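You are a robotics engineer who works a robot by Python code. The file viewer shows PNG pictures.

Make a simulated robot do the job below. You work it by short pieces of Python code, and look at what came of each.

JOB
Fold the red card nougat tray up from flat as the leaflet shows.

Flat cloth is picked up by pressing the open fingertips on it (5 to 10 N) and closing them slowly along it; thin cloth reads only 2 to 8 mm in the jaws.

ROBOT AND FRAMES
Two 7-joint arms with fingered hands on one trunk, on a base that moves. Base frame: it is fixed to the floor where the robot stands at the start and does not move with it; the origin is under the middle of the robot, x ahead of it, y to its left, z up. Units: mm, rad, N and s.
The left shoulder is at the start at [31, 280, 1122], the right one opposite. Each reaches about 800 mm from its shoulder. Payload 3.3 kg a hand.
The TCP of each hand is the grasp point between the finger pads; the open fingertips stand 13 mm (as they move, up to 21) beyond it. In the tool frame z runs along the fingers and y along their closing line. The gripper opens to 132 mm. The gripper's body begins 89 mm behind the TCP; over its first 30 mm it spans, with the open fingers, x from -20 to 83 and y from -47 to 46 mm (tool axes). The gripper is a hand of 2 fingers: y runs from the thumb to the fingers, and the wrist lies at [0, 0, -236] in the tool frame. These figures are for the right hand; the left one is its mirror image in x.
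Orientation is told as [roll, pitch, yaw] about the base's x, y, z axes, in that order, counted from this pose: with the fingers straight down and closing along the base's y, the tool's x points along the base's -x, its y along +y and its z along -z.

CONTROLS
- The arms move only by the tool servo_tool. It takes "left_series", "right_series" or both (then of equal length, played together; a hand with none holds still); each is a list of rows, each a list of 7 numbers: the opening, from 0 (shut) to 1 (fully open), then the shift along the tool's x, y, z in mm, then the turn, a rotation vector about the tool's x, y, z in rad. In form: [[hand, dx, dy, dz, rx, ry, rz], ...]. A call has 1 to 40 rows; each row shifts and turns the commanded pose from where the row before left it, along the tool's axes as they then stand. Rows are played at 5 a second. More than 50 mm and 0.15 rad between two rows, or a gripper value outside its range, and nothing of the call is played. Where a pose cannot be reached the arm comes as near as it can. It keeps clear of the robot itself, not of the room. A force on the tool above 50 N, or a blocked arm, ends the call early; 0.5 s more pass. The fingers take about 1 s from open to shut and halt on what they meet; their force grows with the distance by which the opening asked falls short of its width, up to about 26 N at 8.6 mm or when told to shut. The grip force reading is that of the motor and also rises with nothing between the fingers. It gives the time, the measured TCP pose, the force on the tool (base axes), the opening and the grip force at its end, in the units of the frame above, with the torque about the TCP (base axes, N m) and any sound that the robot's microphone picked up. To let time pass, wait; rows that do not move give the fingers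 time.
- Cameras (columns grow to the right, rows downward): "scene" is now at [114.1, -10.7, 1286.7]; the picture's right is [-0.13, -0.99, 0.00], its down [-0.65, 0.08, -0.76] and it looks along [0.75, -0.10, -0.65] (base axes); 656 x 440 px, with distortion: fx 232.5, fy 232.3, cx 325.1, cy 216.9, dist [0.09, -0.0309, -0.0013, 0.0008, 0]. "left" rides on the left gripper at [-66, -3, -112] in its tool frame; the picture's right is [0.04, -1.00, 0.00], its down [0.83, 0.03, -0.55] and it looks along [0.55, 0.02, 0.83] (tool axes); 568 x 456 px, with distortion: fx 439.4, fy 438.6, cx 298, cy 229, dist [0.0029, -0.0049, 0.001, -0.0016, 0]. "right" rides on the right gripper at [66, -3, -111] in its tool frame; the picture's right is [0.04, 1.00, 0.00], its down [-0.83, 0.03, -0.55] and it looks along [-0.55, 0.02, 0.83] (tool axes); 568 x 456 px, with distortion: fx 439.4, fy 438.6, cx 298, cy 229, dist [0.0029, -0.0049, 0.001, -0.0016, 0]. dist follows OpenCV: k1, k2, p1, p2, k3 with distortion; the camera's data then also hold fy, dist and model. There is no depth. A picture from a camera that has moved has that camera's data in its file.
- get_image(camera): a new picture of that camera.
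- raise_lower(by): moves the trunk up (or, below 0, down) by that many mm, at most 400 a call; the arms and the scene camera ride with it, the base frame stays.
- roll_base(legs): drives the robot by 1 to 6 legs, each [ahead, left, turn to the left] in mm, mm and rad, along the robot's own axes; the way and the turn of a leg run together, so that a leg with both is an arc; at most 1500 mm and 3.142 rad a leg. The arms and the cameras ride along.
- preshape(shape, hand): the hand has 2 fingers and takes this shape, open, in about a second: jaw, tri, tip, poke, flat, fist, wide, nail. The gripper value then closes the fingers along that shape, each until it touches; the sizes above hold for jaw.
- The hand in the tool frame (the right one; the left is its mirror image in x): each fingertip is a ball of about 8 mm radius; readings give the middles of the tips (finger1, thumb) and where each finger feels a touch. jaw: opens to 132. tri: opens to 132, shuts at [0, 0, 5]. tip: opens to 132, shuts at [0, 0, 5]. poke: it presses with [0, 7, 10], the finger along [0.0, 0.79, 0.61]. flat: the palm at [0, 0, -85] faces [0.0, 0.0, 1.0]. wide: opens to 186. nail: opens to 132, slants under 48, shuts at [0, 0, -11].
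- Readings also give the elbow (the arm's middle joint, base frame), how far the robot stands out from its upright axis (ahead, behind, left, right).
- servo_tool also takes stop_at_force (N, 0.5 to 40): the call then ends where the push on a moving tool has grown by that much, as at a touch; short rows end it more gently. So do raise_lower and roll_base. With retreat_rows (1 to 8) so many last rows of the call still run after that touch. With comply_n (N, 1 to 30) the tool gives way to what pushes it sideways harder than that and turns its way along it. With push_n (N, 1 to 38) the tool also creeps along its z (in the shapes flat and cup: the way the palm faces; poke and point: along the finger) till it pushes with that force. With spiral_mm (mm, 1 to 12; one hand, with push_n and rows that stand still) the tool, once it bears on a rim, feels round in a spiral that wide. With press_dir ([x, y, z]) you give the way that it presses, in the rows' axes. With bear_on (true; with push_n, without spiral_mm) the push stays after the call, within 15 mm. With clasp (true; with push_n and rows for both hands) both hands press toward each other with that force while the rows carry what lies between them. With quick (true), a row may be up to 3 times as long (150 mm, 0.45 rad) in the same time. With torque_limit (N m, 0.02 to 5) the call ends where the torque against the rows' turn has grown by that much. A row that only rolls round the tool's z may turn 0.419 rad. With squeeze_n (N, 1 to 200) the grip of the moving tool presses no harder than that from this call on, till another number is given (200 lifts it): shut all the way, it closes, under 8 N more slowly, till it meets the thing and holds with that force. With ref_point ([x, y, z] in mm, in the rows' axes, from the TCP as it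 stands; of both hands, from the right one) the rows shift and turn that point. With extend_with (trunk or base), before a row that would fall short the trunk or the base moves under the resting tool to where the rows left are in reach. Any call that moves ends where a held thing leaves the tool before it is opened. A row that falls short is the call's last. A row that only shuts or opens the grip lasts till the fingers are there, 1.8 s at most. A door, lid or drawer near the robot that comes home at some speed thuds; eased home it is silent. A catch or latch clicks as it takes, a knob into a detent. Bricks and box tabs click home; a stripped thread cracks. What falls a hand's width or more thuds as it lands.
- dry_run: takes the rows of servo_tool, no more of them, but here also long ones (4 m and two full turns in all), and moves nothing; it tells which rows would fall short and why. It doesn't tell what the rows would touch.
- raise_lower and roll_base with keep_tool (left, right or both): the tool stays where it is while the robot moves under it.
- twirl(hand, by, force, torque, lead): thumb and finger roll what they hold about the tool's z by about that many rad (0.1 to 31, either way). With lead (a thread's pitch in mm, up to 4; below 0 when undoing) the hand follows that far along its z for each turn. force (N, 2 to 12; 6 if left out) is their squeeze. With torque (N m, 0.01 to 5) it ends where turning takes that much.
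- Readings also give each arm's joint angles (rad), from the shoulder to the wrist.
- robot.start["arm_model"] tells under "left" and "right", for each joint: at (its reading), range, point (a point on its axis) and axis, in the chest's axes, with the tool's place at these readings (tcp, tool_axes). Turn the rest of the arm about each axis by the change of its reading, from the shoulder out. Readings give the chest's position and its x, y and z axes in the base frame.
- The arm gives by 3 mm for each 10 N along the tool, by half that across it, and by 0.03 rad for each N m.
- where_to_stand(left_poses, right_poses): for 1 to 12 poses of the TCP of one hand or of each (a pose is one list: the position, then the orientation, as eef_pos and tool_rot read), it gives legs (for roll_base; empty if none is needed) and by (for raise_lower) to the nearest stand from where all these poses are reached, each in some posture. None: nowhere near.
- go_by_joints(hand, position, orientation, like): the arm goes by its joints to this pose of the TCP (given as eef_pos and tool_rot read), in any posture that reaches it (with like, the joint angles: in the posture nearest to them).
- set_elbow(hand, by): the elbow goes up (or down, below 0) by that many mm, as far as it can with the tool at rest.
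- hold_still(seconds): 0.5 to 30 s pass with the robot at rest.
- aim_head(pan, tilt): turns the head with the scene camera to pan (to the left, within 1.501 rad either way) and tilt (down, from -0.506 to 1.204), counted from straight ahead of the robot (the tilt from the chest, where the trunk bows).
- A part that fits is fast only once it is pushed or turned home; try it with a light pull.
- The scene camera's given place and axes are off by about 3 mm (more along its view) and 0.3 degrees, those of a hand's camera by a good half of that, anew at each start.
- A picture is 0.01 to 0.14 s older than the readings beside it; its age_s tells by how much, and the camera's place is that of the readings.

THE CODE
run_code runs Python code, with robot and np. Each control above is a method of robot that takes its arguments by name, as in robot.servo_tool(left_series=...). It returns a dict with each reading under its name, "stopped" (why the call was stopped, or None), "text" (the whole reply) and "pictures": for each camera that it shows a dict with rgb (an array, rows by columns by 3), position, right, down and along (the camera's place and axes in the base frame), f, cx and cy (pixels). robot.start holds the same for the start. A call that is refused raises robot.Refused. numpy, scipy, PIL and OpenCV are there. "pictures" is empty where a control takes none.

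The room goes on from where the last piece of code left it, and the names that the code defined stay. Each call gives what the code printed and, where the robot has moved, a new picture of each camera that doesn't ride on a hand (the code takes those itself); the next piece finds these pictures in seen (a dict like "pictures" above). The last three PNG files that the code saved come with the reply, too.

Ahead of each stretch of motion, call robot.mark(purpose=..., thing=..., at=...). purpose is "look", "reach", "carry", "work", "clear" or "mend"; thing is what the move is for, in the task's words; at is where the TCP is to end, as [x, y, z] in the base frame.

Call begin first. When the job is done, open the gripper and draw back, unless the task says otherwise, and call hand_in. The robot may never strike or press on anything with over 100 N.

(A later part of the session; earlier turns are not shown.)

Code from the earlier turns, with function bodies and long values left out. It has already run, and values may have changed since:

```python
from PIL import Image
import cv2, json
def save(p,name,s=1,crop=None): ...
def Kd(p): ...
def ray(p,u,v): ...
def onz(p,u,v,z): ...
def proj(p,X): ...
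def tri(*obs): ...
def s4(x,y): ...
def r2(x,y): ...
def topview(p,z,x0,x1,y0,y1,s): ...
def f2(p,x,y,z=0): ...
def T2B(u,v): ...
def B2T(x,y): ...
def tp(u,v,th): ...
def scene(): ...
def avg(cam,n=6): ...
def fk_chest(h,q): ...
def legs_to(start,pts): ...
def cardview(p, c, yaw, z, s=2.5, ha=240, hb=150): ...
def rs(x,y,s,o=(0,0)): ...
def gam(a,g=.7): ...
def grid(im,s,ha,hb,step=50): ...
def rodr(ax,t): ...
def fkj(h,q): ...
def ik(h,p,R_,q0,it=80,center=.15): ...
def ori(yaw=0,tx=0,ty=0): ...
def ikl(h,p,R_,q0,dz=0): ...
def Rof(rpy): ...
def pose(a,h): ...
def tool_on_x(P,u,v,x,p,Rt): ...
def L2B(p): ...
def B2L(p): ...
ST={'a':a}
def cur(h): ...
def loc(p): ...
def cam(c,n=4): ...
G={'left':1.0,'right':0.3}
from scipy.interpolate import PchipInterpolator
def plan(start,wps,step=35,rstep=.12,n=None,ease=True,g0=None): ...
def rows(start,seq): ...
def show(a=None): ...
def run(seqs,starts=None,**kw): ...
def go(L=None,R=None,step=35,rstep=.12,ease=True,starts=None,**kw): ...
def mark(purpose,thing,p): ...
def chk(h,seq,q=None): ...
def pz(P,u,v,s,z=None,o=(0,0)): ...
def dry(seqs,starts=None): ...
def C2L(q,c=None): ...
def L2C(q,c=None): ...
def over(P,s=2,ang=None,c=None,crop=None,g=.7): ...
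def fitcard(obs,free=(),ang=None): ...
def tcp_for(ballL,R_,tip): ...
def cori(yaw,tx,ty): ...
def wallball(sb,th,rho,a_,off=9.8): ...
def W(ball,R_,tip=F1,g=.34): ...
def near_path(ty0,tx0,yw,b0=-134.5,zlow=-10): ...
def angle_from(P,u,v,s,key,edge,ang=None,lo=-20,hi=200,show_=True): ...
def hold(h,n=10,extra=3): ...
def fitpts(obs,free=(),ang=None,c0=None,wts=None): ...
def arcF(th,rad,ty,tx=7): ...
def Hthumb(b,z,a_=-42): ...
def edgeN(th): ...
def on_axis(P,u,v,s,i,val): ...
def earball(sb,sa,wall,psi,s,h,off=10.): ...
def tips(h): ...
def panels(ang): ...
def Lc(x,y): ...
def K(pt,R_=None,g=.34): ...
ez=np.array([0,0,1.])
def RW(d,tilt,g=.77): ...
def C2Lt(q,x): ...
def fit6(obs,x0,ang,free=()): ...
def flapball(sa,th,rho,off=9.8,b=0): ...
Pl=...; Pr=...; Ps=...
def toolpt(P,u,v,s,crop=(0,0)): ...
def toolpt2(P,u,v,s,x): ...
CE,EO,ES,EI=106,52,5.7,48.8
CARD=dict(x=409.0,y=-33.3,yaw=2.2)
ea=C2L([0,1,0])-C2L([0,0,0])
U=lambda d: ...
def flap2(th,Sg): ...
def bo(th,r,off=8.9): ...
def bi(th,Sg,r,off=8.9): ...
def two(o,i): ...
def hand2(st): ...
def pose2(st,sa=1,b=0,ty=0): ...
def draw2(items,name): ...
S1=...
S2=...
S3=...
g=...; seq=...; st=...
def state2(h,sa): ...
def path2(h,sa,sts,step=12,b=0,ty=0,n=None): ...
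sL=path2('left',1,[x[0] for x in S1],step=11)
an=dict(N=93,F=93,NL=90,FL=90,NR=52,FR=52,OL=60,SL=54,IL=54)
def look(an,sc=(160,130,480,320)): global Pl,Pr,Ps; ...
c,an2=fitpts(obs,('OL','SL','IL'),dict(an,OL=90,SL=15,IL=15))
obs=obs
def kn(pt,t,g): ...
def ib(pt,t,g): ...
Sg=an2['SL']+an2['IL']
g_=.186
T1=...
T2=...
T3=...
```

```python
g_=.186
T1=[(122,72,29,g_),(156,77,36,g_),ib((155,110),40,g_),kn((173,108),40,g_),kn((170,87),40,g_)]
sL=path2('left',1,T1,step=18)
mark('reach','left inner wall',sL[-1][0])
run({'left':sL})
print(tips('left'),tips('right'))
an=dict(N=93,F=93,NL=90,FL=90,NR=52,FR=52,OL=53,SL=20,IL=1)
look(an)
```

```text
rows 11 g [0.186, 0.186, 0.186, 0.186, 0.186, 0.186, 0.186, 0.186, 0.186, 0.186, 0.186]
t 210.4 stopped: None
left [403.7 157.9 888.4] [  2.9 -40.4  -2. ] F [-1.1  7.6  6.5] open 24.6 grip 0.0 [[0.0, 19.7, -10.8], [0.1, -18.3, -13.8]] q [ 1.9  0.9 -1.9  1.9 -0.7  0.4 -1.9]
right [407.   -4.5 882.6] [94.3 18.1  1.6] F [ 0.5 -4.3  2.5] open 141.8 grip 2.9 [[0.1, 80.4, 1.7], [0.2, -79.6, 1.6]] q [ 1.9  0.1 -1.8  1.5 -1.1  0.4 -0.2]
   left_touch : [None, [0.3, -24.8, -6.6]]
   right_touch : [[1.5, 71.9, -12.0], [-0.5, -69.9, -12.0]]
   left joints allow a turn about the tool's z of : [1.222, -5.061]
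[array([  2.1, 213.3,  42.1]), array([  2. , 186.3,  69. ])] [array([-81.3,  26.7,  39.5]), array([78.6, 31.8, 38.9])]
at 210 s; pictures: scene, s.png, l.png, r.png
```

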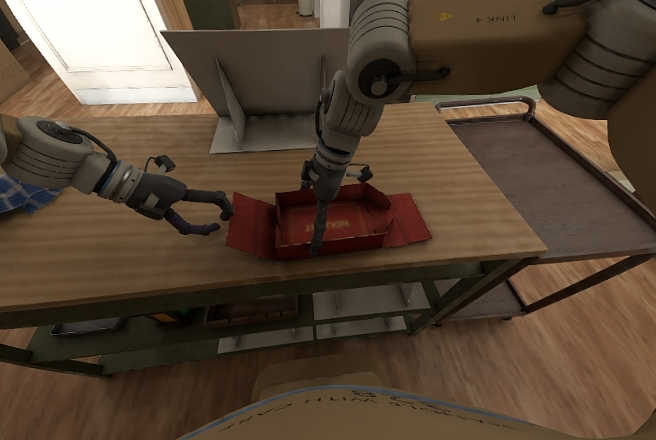

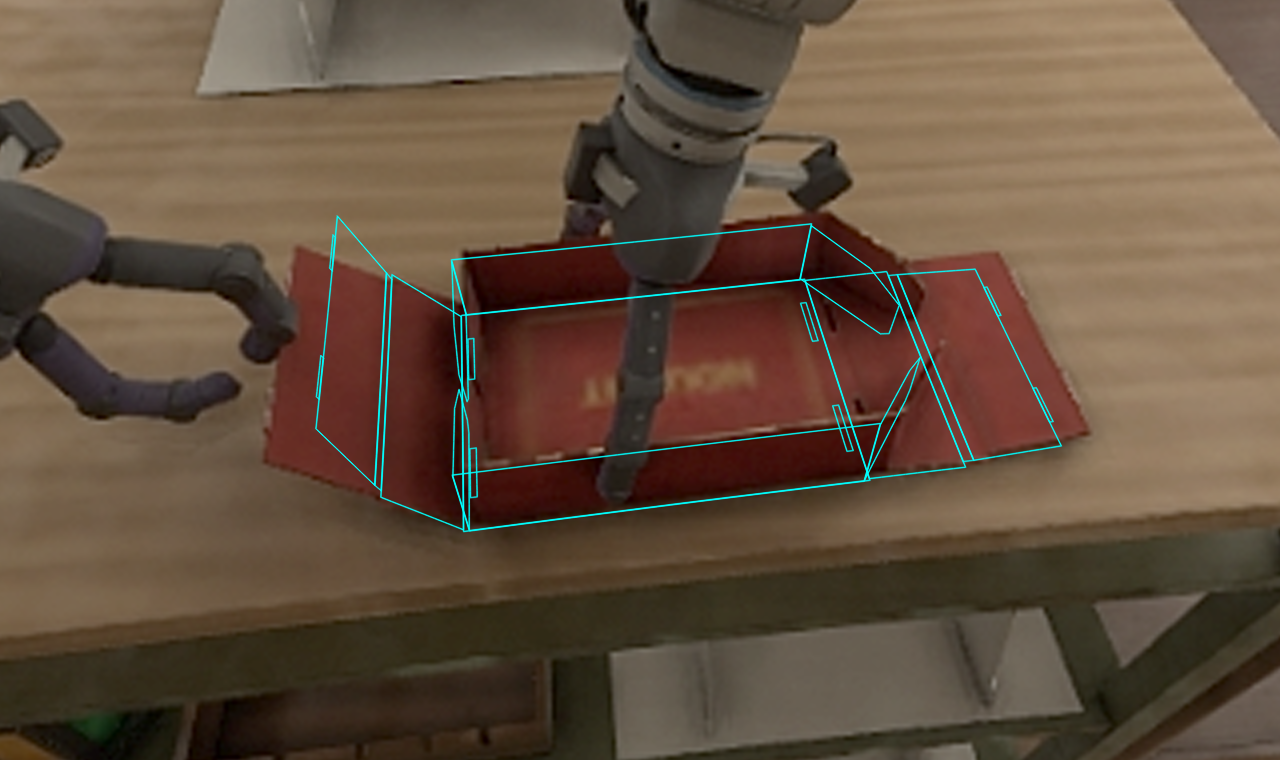

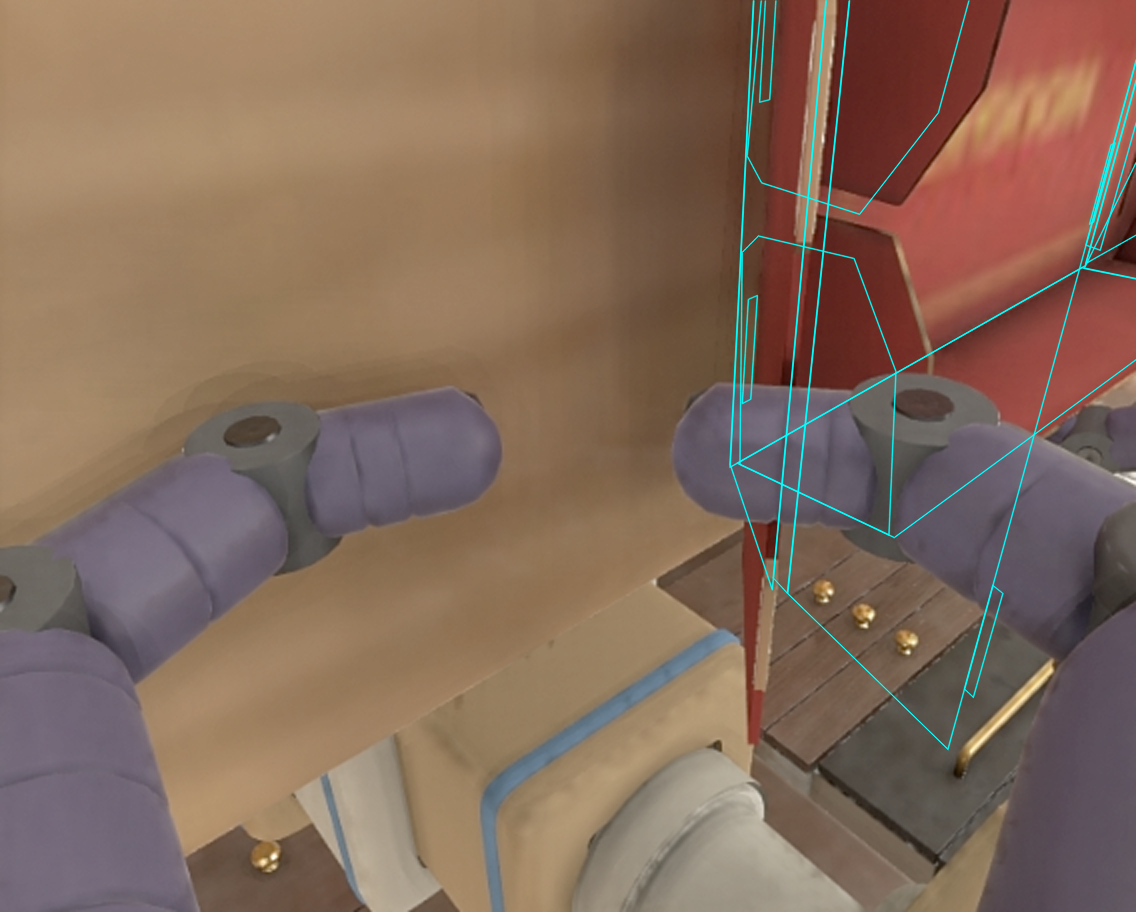

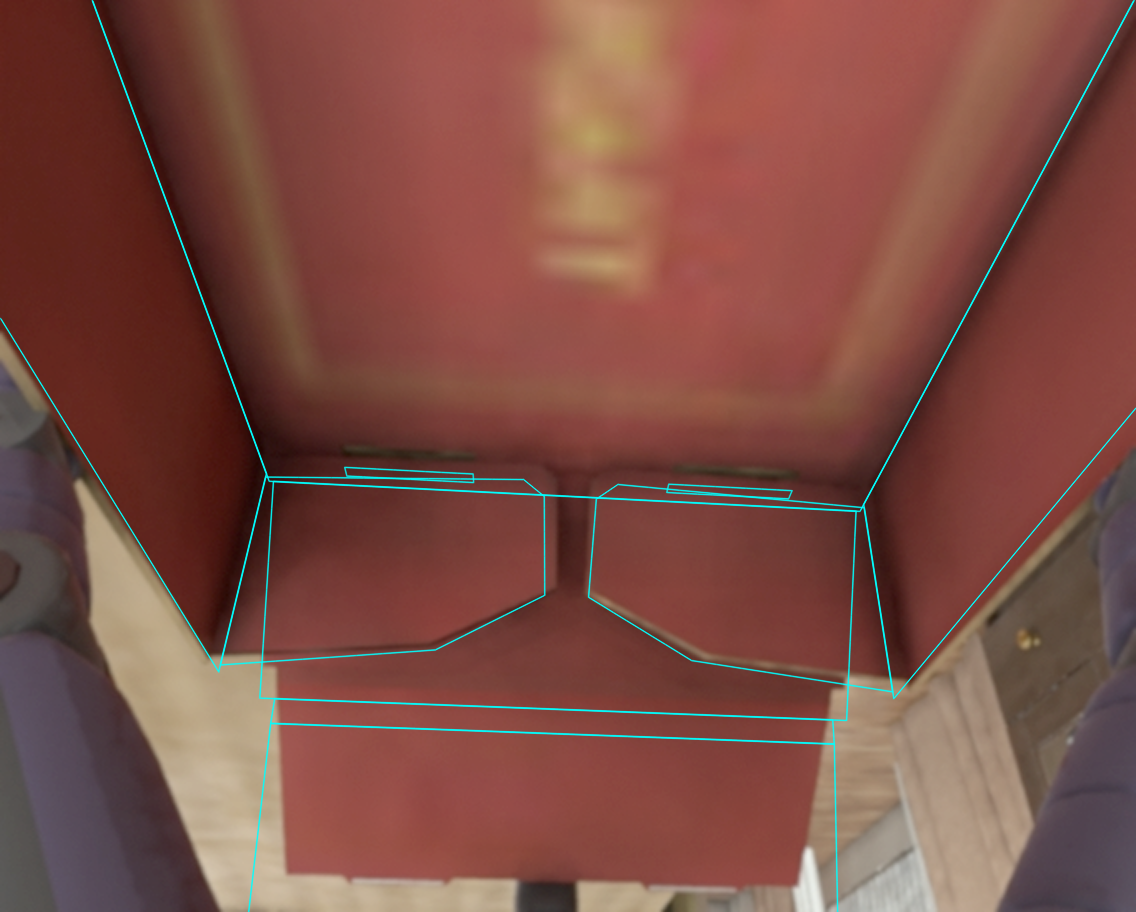

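```python
sL=path2('left',1,[kn((184,90),37,g_),kn((193,82),32,g_)],step=9)
mark('mend','left inner wall',sL[-1][0])
run({'left':sL})
print(tips('left'),tips('right'))
q=C2L([0,-7,0]); CARD=dict(x=q[0],y=q[1],yaw=CARD['yaw'])
an=dict(N=93,F=93,NL=90,FL=90,NR=52,FR=52,OL=46,SL=3,IL=0)
look(an)
```

```text
rows 5 g [0.186, 0.186, 0.186, 0.186, 0.186]
t 211.9 stopped: None
left [398.1 180.8 884.5] [  2.6 -31.6  -1.3] F [-0.1 -0.6 -0.6] open 26.0 grip 0.0 [[0.0, 19.7, -10.8], [-0.5, -21.3, -11.1]] q [ 1.9  0.8 -1.9  1.9 -0.9  0.4 -1.9]
right [407.8  -4.3 882.7] [94.4 18.2  1.5] F [-0.5  0.9  0. ] open 141.7 grip 2.8 [[0.1, 80.4, 1.7], [-0.3, -78.7, 2.1]] q [ 1.9  0.1 -1.8  1.5 -1.1  0.4 -0.2]
   right_touch : [[1.1, 71.0, -12.2], [0.3, -69.6, -11.9]]
   left joints allow a turn about the tool's z of : [1.222, -5.061]
[array([ -2.7, 236.8,  41.6]), array([ -2.2, 202.1,  63.3])] [array([-80.5,  26.7,  39.4]), array([78.5, 32.7, 38.9])]
at 212 s; pictures: scene, s.png, l.png, r.png
```

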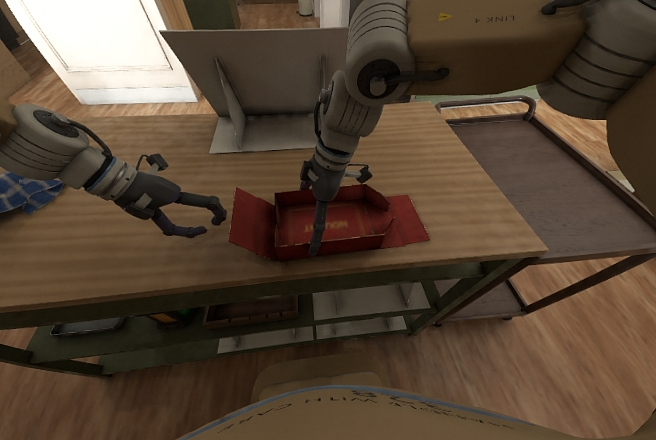

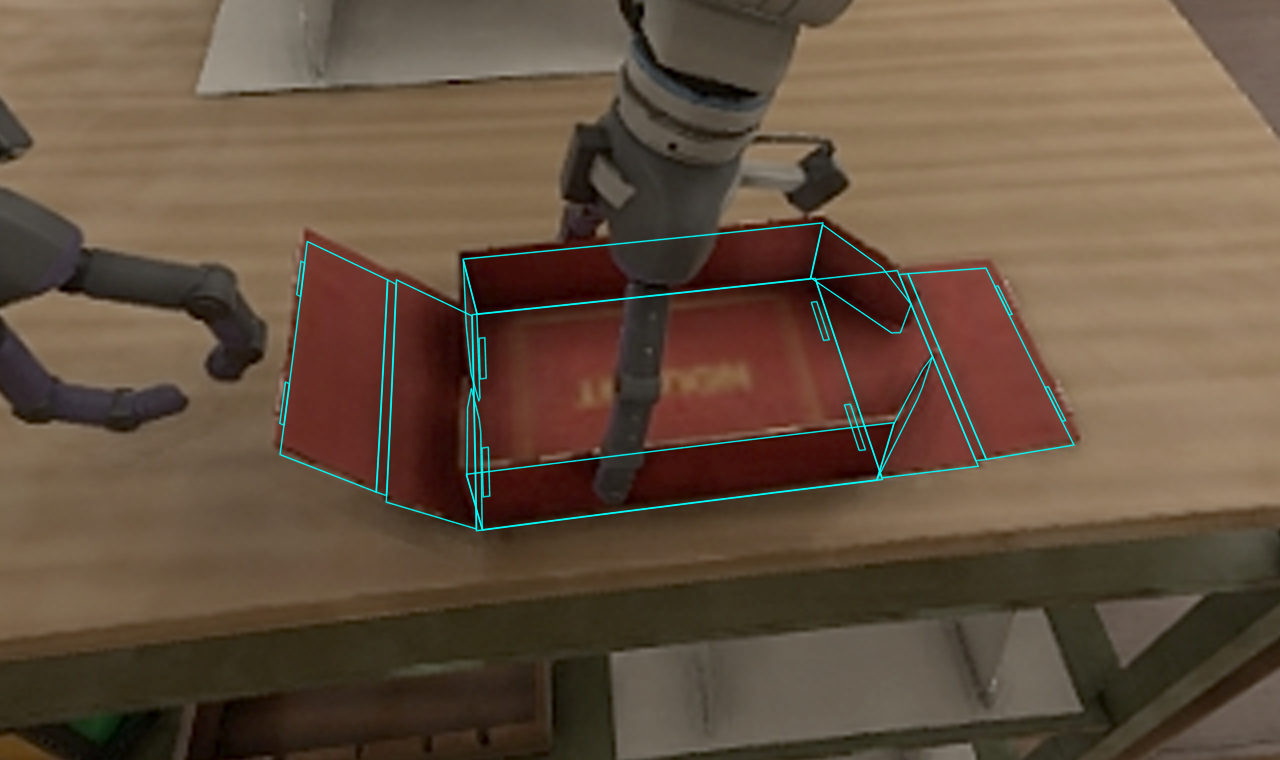

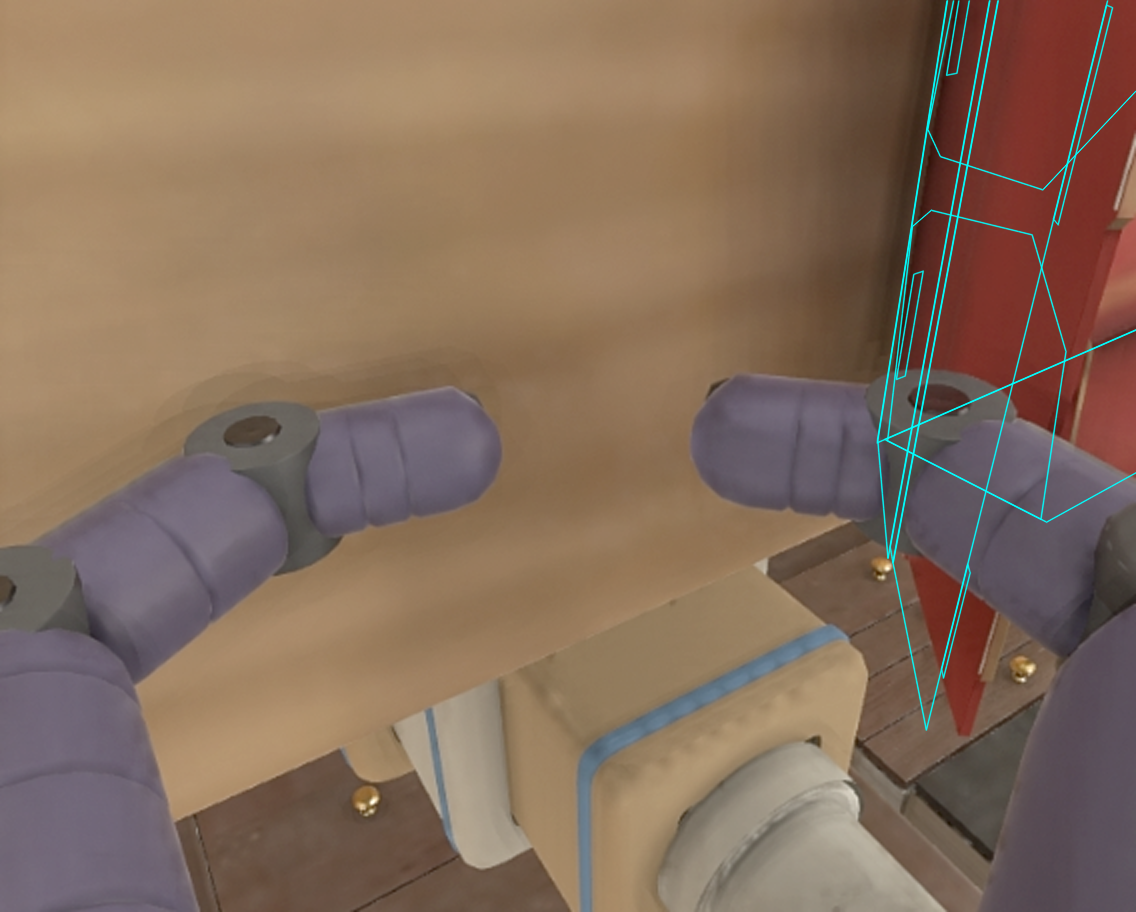

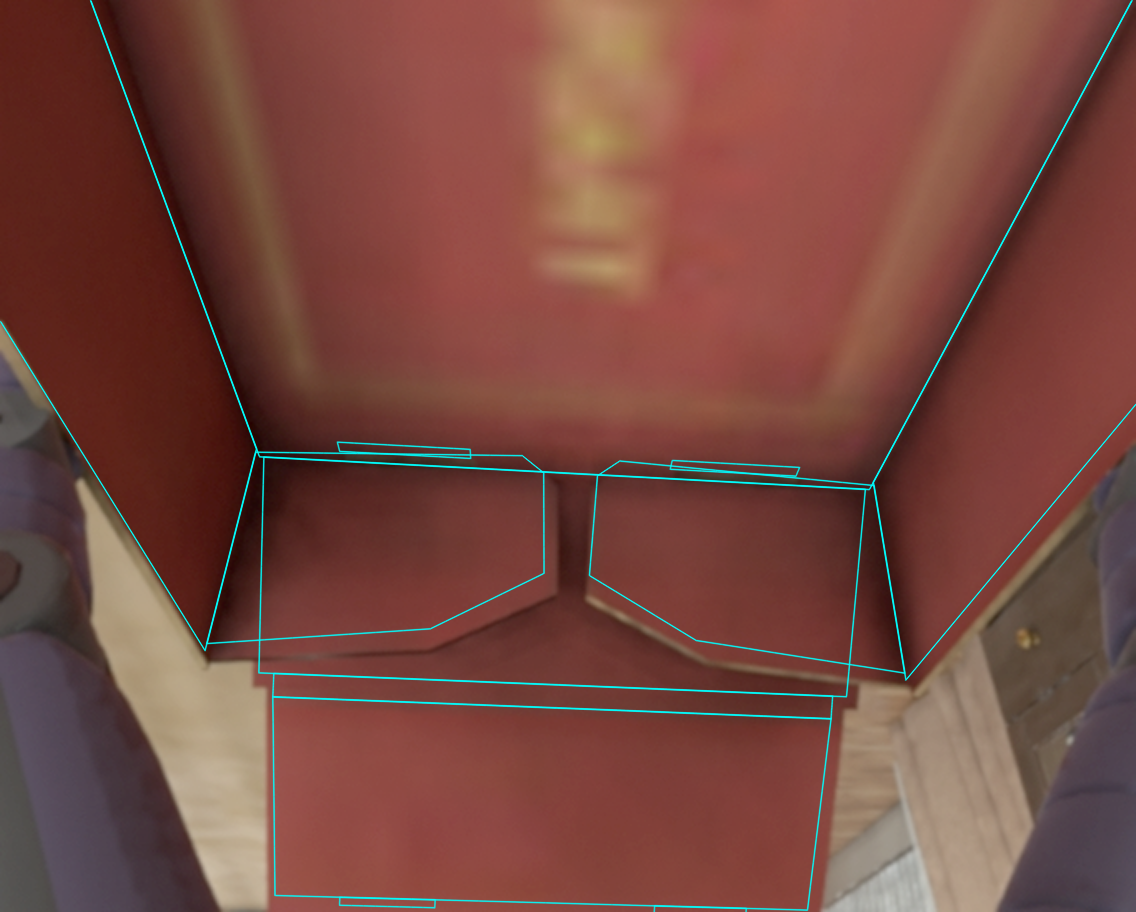

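```python
obs=[(Pl,964,735,2,('IL',3)),(Pl,1122,220,2,('TL1',3)),(Pr,207,666,2,('F',2)),(Pr,915,694,2,('N',2)),(Pr,254,686,2,('OL',2)),(Pr,857,708,2,('OL',3))]
c,an2=fitpts(obs,('OL','SL','N','F'),dict(an,OL=50,SL=3,IL=0))
x=fit6(obs+[(Ps,1080+640,440+520,4,('IR',3)),(Ps,990+640,261+520,4,('IR',2))][:0],np.array([CARD['x'],CARD['y'],CARD['yaw'],0,0,0]),an2,('OL',))
print(c,an2)
```

```text
fit [409.4 -37.1   2.2  54.2  -3.9  89.2  92.7] res mm [ 0.1  1.3 -0.2  1.3  0.  -1.9  0.  -1.6 -1.   0.2 -1.3  0.7]
fit [408.9 -40.1   2.1  10.6  -5.2  -0.   57.8] res [ 0.2  0.3 -0.3  1.   0.3 -0.2  0.1  0.1 -1.4 -0.6 -0.4  0. ]
{'x': np.float64(409.36298756984485), 'y': np.float64(-37.115876681562625), 'yaw': np.float64(2.234953059528762)} {'N': np.float64(89.2412908393479), 'F': np.float64(92.71992105841802), 'NL': 90, 'FL': 90, 'NR': 52, 'FR': 52, 'OL': np.float64(54.17301045738501), 'SL': np.float64(-3.9303812125307225), 'IL': 0}
at 212 s; pictures: none, as the robot has not moved
```

```python
CARD=dict(x=409.3,y=-38.0,yaw=2.2)
T2=[(kn((186,72),33,g_),(53,0)),(kn(bi(57,2,40,12.5),35,g_),(57,2)),(kn(bi(73,7,41,11.4),38,g_),(73,7)),(kn(bi(88,14,42,11.4),40,g_),(88,14)),(kn(bi(91,38,44,11.4),40,.215),(91,38)),(two(bo(91,43),bi(91,70,31)),(91,70)),(two(bo(91,40),bi(91,105,31)),(91,105))]
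sL=path2('left',1,[x[0] for x in T2],step=9)
pR,RR=cur('right')
sR=[(pR-ez*.9*min(1,(i+1)/3),RR,G['right']) for i in range(len(sL))]
r=dry({'left':sL})
if 'every row is in reach' in r['text']:
    mark('work','left end wall and inner wall',sL[-1][0])
    run({'left':sL,'right':sR},stop_at_force=10)
    print(tips('left'),tips('right'))
    an=dict(N=92,F=92,NL=90,FL=90,NR=52,FR=52,OL=91,SL=55,IL=50)
    look(an)
```

```text
rows 27 g [0.186, 0.186, 0.186, 0.186, 0.186, 0.186, 0.186, 0.186, 0.186, 0.186, 0.186, 0.186, 0.186, 0.186, 0.186, 0.186, 0.216, 0.244, 0.244, 0.244, 0.244, 0.244, 0.244, 0.244, 0.244, 0.244, 0.244]
DRY every row is in reach
left fingertips at the last pose, as now bent (base frame): [[665.0, 196.0, 882.0], [652.0, 159.0, 894.0]]
t 219.9 stopped: None
left [406.3  47.9 878.3] [  2.4 -18.4  -0.9] F [-0.3 -1.   1.3] open 32.2 grip 0.1 [[-0.8, 24.1, -10.9], [0.0, -24.0, -11.0]] q [ 2.   0.2 -1.9  1.7 -1.   0.3 -1.6]
right [408.1  -4.2 881.5] [94.4 18.2  1.5] F [ 0.2  0.7 -0.7] open 143.1 grip 2.9 [[0.1, 80.4, 1.7], [-0.3, -78.7, 2.1]] q [ 1.9  0.1 -1.8  1.5 -1.1  0.3 -0.2]
   left_touch : [None, [0.0, -18.4, -3.3]]
   right_touch : [[0.7, 70.8, -12.0], [0.1, -71.1, -12.1]]
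   left joints allow a turn about the tool's z of : [1.745, -4.712]
   right joints allow a turn about the tool's z of : [3.316, -3.316]
[array([  1.1, 112.3,  39.2]), array([ 0.3, 66.7, 54.5])] [array([-80.3,  31.5,  38.2]), array([78.7, 37.4, 37.7])]
at 220 s; pictures: scene, s.png, l.png, r.png
```

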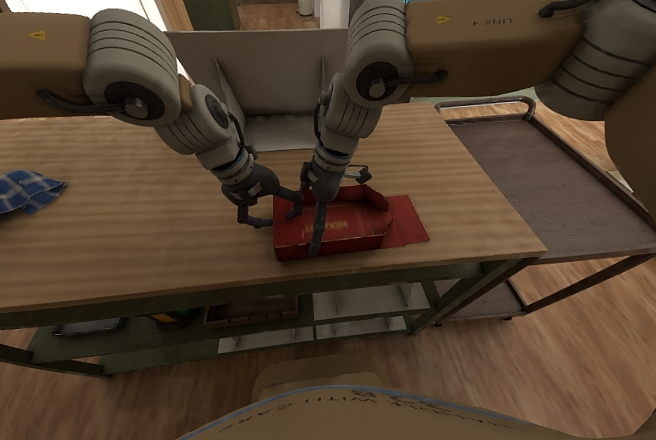

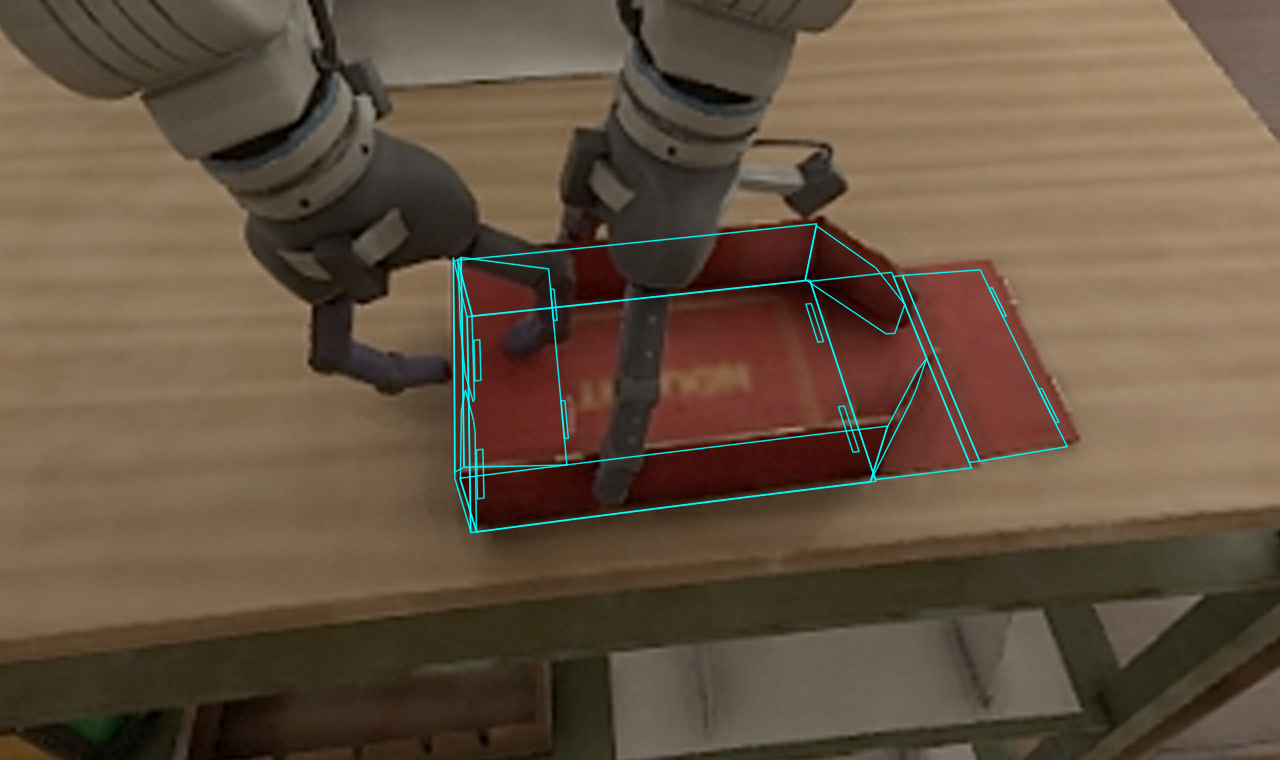

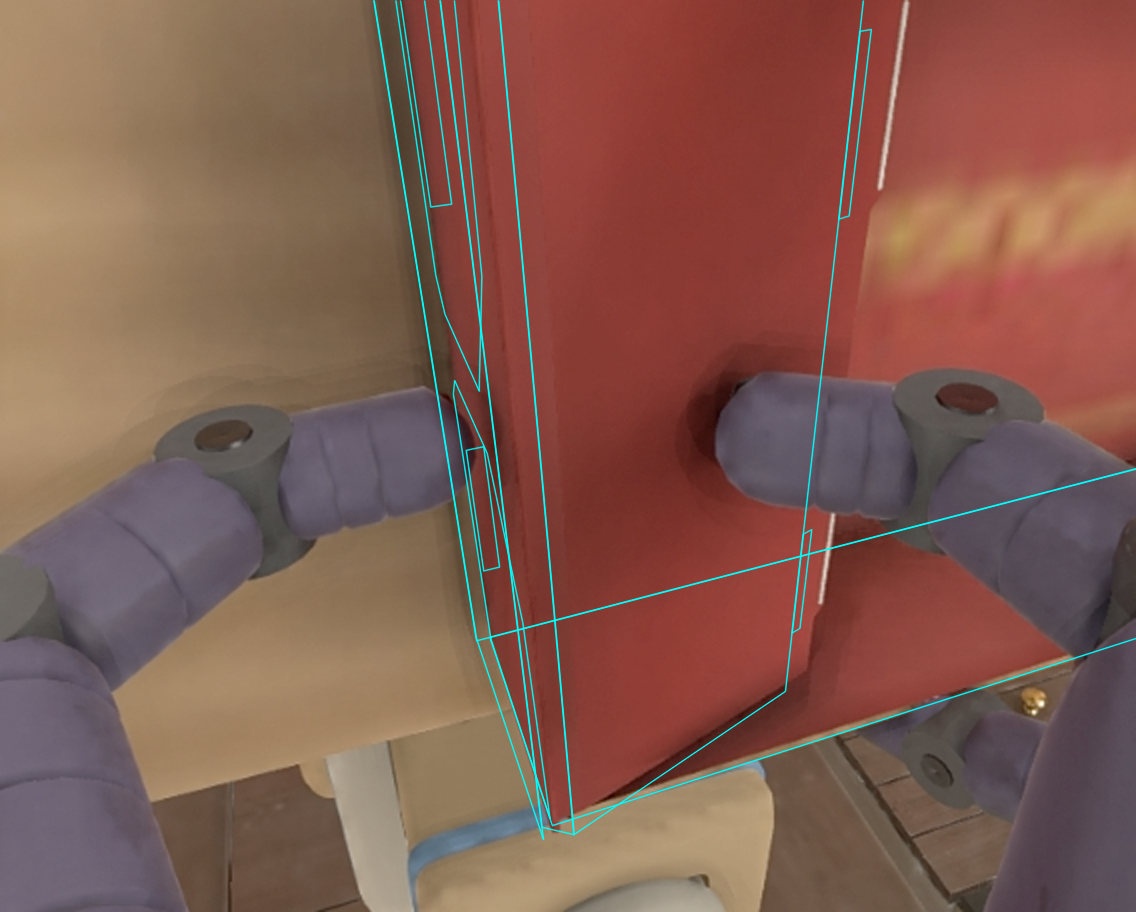

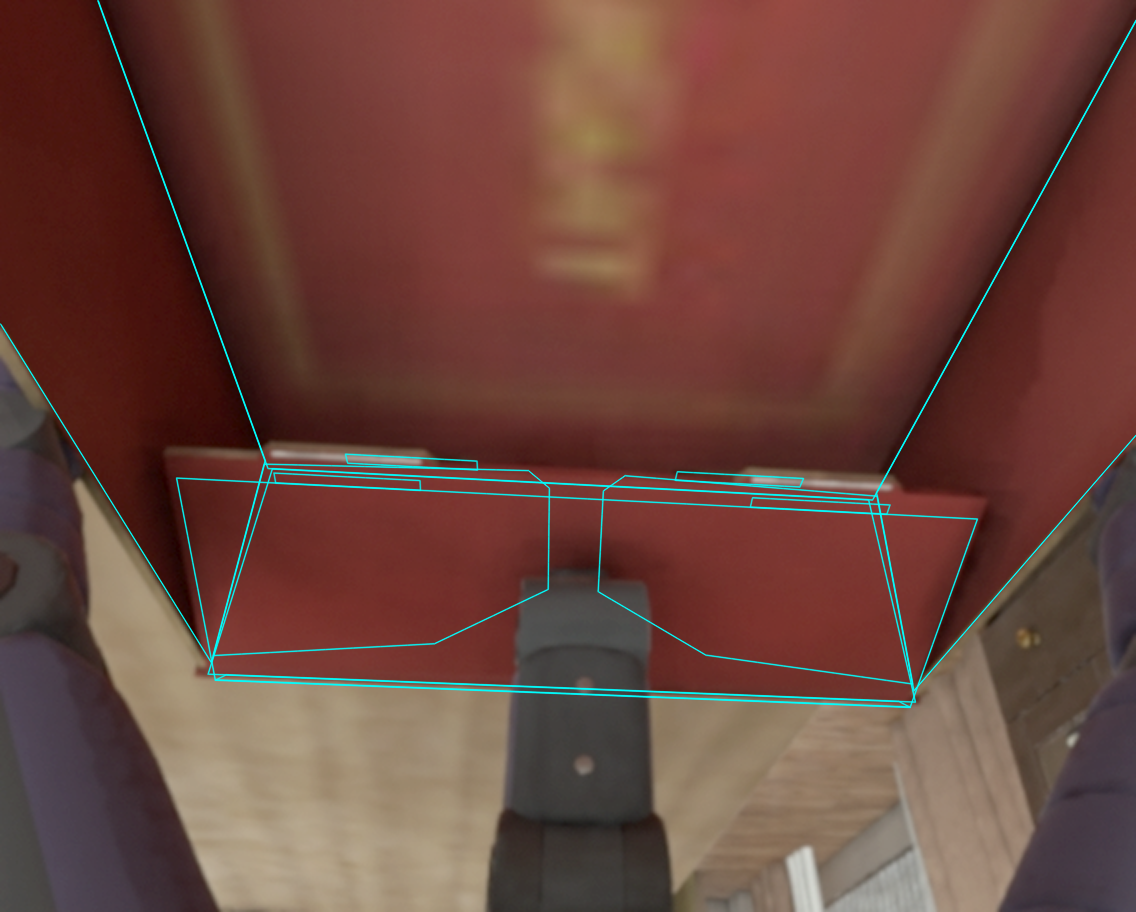

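```python
obs=[(Pl,808,668,2,('IL',3)),(Pl,880,190,2,('TL1',3)),(Pl,820,604,2,('TL-1',2)),(Pl,548,836,2,('OL',3)),(Pr,166,452,2,('IL',2)),(Pr,987,497,2,('IL',3)),(Pr,196,675,2,('OL',2))]
c,an2=fitpts(obs,('SL','IL'),dict(an,OL=91))
c1,an1=fitpts(obs[:4],('SL',),dict(an,OL=91,IL=50))
c2,an3=fitpts(obs[4:],('SL',),dict(an,OL=91,IL=50))
save(gam(Pl['rgb']),'l.png',4,crop=(200,280,450,456))
```

```text
fit [411.1 -40.7   2.4 101.3   0.1] res mm [-0.9  1.2 -1.1  1.1 -0.2  1.4  2.2 -1.3 -0.9  0.4 -1.7 -0.3  0.2 -1.6]
fit [413.3 -40.7   2.2  54.2] res mm [-1.1  1.5 -0.8 -0.6 -0.4  1.3  1.8 -2.9]
fit [410.5 -42.5   2.5  56.4] res mm [ 0.1  0.7 -0.9 -0.2  0.8 -2.2]
at 220 s; pictures: l.png
```

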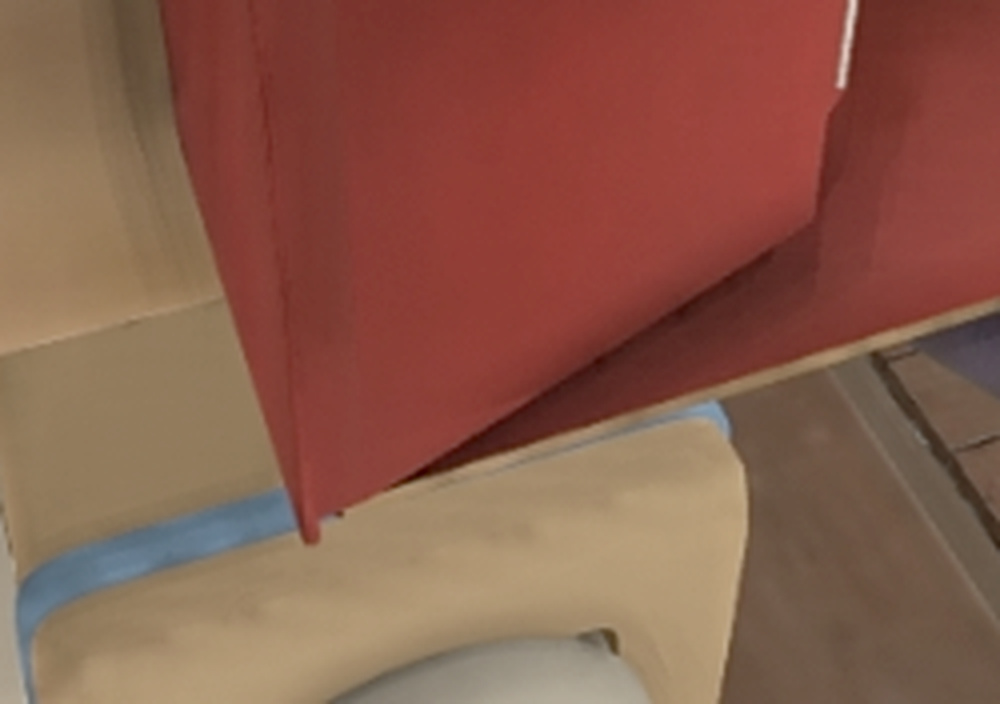

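```python
CARD=dict(x=411.0,y=-41.0,yaw=2.3)
eb=C2L([1,0,0])-C2L([0,0,0]); ea=C2L([0,1,0])-C2L([0,0,0])
T3=[two(bo(91,36),bi(91,135,31)),two(bo(91,29),bi(91,160,29)),two(bo(91,25),bi(90,180,28))]
print(np.round(T3,2))
sL=path2('left',1,T3,step=5)
e=pose2(T3[-1]); sL[-1]=(e[0],e[1],0.03); sL+=[(e[0],e[1],0.0)]*2
mark('work','left inner wall tabs',sL[-1][0])
a=run({'left':sL},stop_at_force=12,squeeze_n=12)
print(tips('left'),tips('right')); print([l for l in a['text'].split('\n') if 'sound' in l or 'click' in l])
an=dict(N=92,F=92,NL=90,FL=90,NR=52,FR=52,OL=90,SL=90,IL=90)
look(an)
```

```text
[[114.3  35.2   2.5   0.2]
 [114.4  28.2  -1.4   0.1]
 [114.5  24.2  -2.9   0.1]]
rows 15 g [0.244, 0.244, 0.244, 0.244, 0.244, 0.244, 0.244, 0.213, 0.213, 0.182, 0.141, 0.105, 0.077, 0.077, 0.077]
t 223.9 stopped: None
left [406.8  60.5 856.5] [1.9 2.6 0.4] F [-0.8 -5.   4.4] open 15.5 grip 11.9 [[-0.2, 12.2, -13.4], [-0.3, -17.1, -13.0]] q [ 2.  -0.1 -2.   1.4 -1.2  0.5 -1.6]
right [407.9  -3.9 881.6] [94.5 18.3  1.5] F [-0.3  3.9  0.5] open 143.0 grip 3.7 [[0.1, 80.4, 1.7], [-0.3, -78.7, 2.1]] q [ 1.9  0.1 -1.8  1.5 -1.1  0.4 -0.2]
   left_mean force : [-3.2, -4.8, 5.31]
   left_touch : [[0.0, 6.1, -14.4], [-1.0, -11.4, -5.4]]
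   right_mean force : [1.93, 3.57, -0.01]
   right_touch : [[1.3, 71.3, -12.3], [0.0, -71.5, -12.2]]
   left joints allow a turn about the tool's z of : [1.571, -4.712]
[array([  0.2, 113.1,  28.6]), array([ 0.1, 83.9, 26.9])] [array([-81.9,  34.9,  38.2]), array([77. , 40.9, 37.8])]
[]
at 224 s; pictures: scene, s.png, l.png, r.png
```

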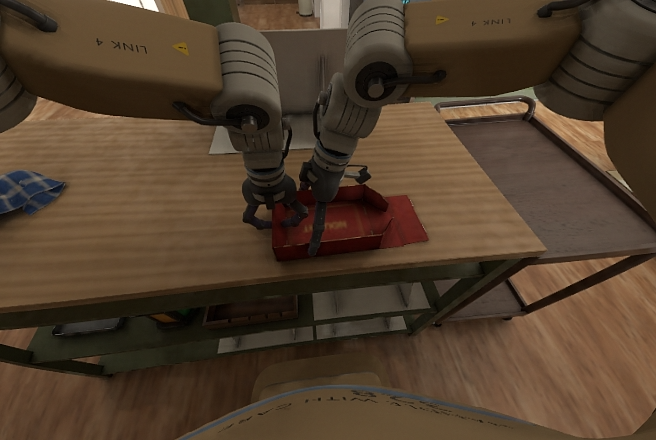

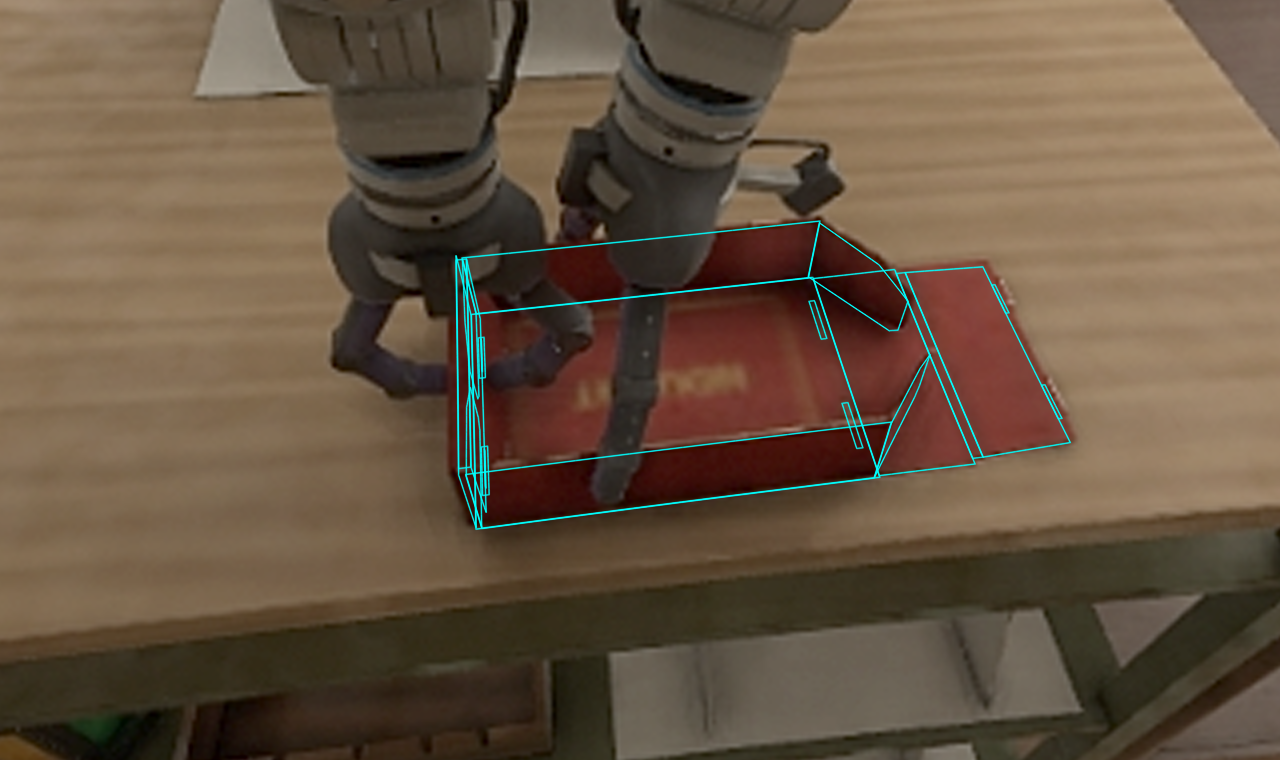

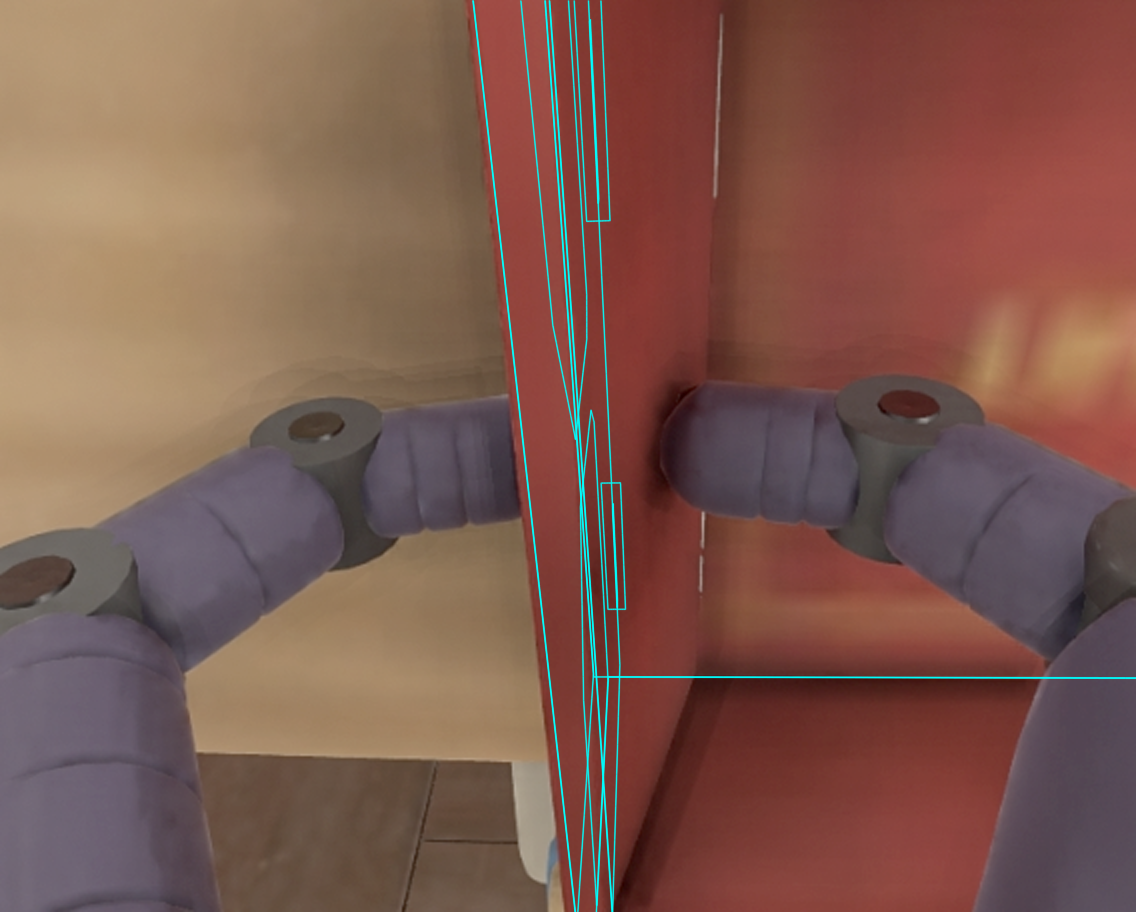

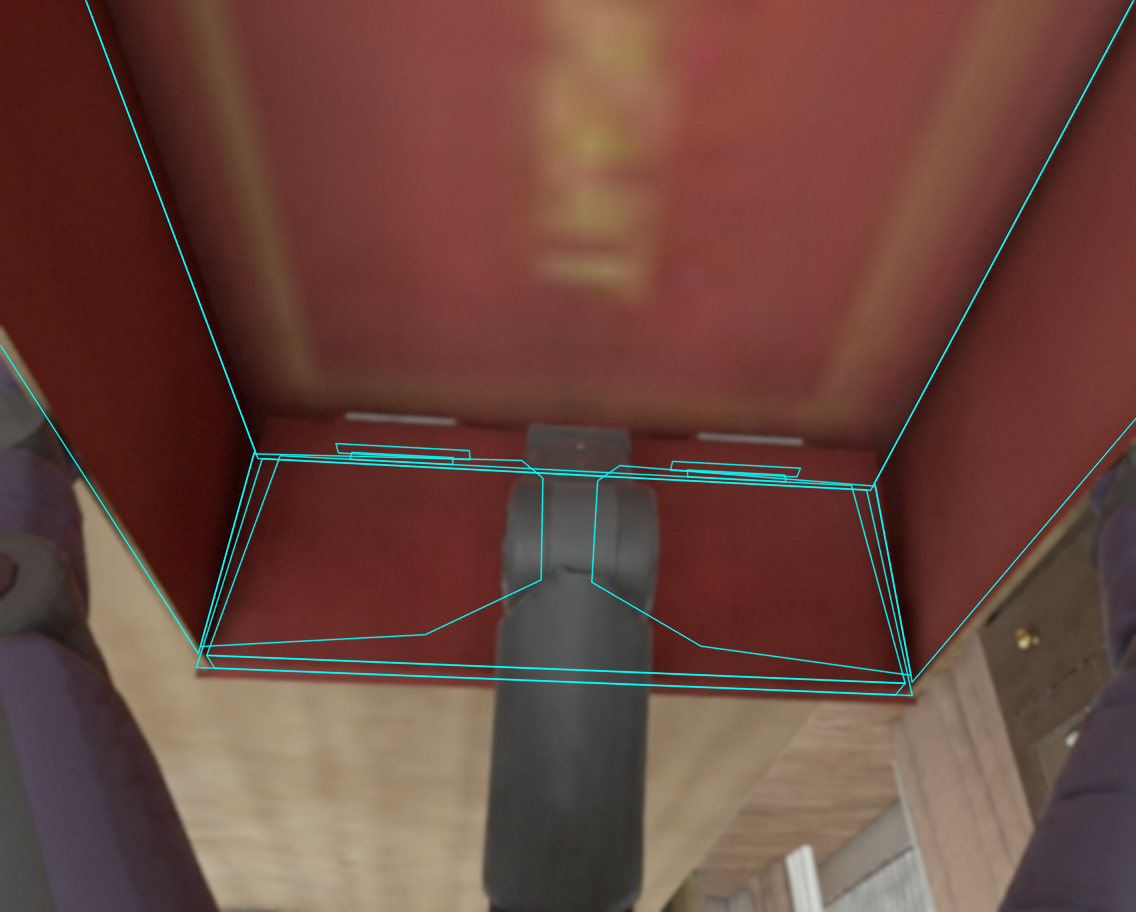

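```python
Pr=cam('right',6);Pl=cam('left',4)
save(gam(Pr['rgb'],.6),'r.png',5,crop=(90,180,480,360))
save(gam(Pl['rgb'],.6),'l.png',3,crop=(200,0,450,456))
for (u,v) in [(346,416),(456,422),(698,436),(803,442)]:
    print('R',on_axis(Pr,u,v,2,2,0),on_axis(Pr,u,v,2,2,3))
for (u,v) in [(721,14),(716,197),(701,592)]:
    print('L',on_axis(Pl,u,v,2,2,0),on_axis(Pl,u,v,2,2,3))
print(ST['a']['left_ft_torque'])
```

```text
R [49.7 89.1  0. ] [48.6 85.6  3. ]
R [25.8 89.2  0. ] [25.3 85.6  3. ]
R [-27.9  89.4   0. ] [-27.2  85.9   3. ]
R [-51.8  89.5   0. ] [-50.4  85.9   3. ]
L [49.8 83.6  0. ] [50.1 83.9  3. ]
L [26.3 83.6  0. ] [27.2 83.9  3. ]
L [-49.2  84.4  -0. ] [-46.5  84.6   3. ]
[-0.09, 0.02, -0.03]
at 224 s; pictures: r.png, l.png
```

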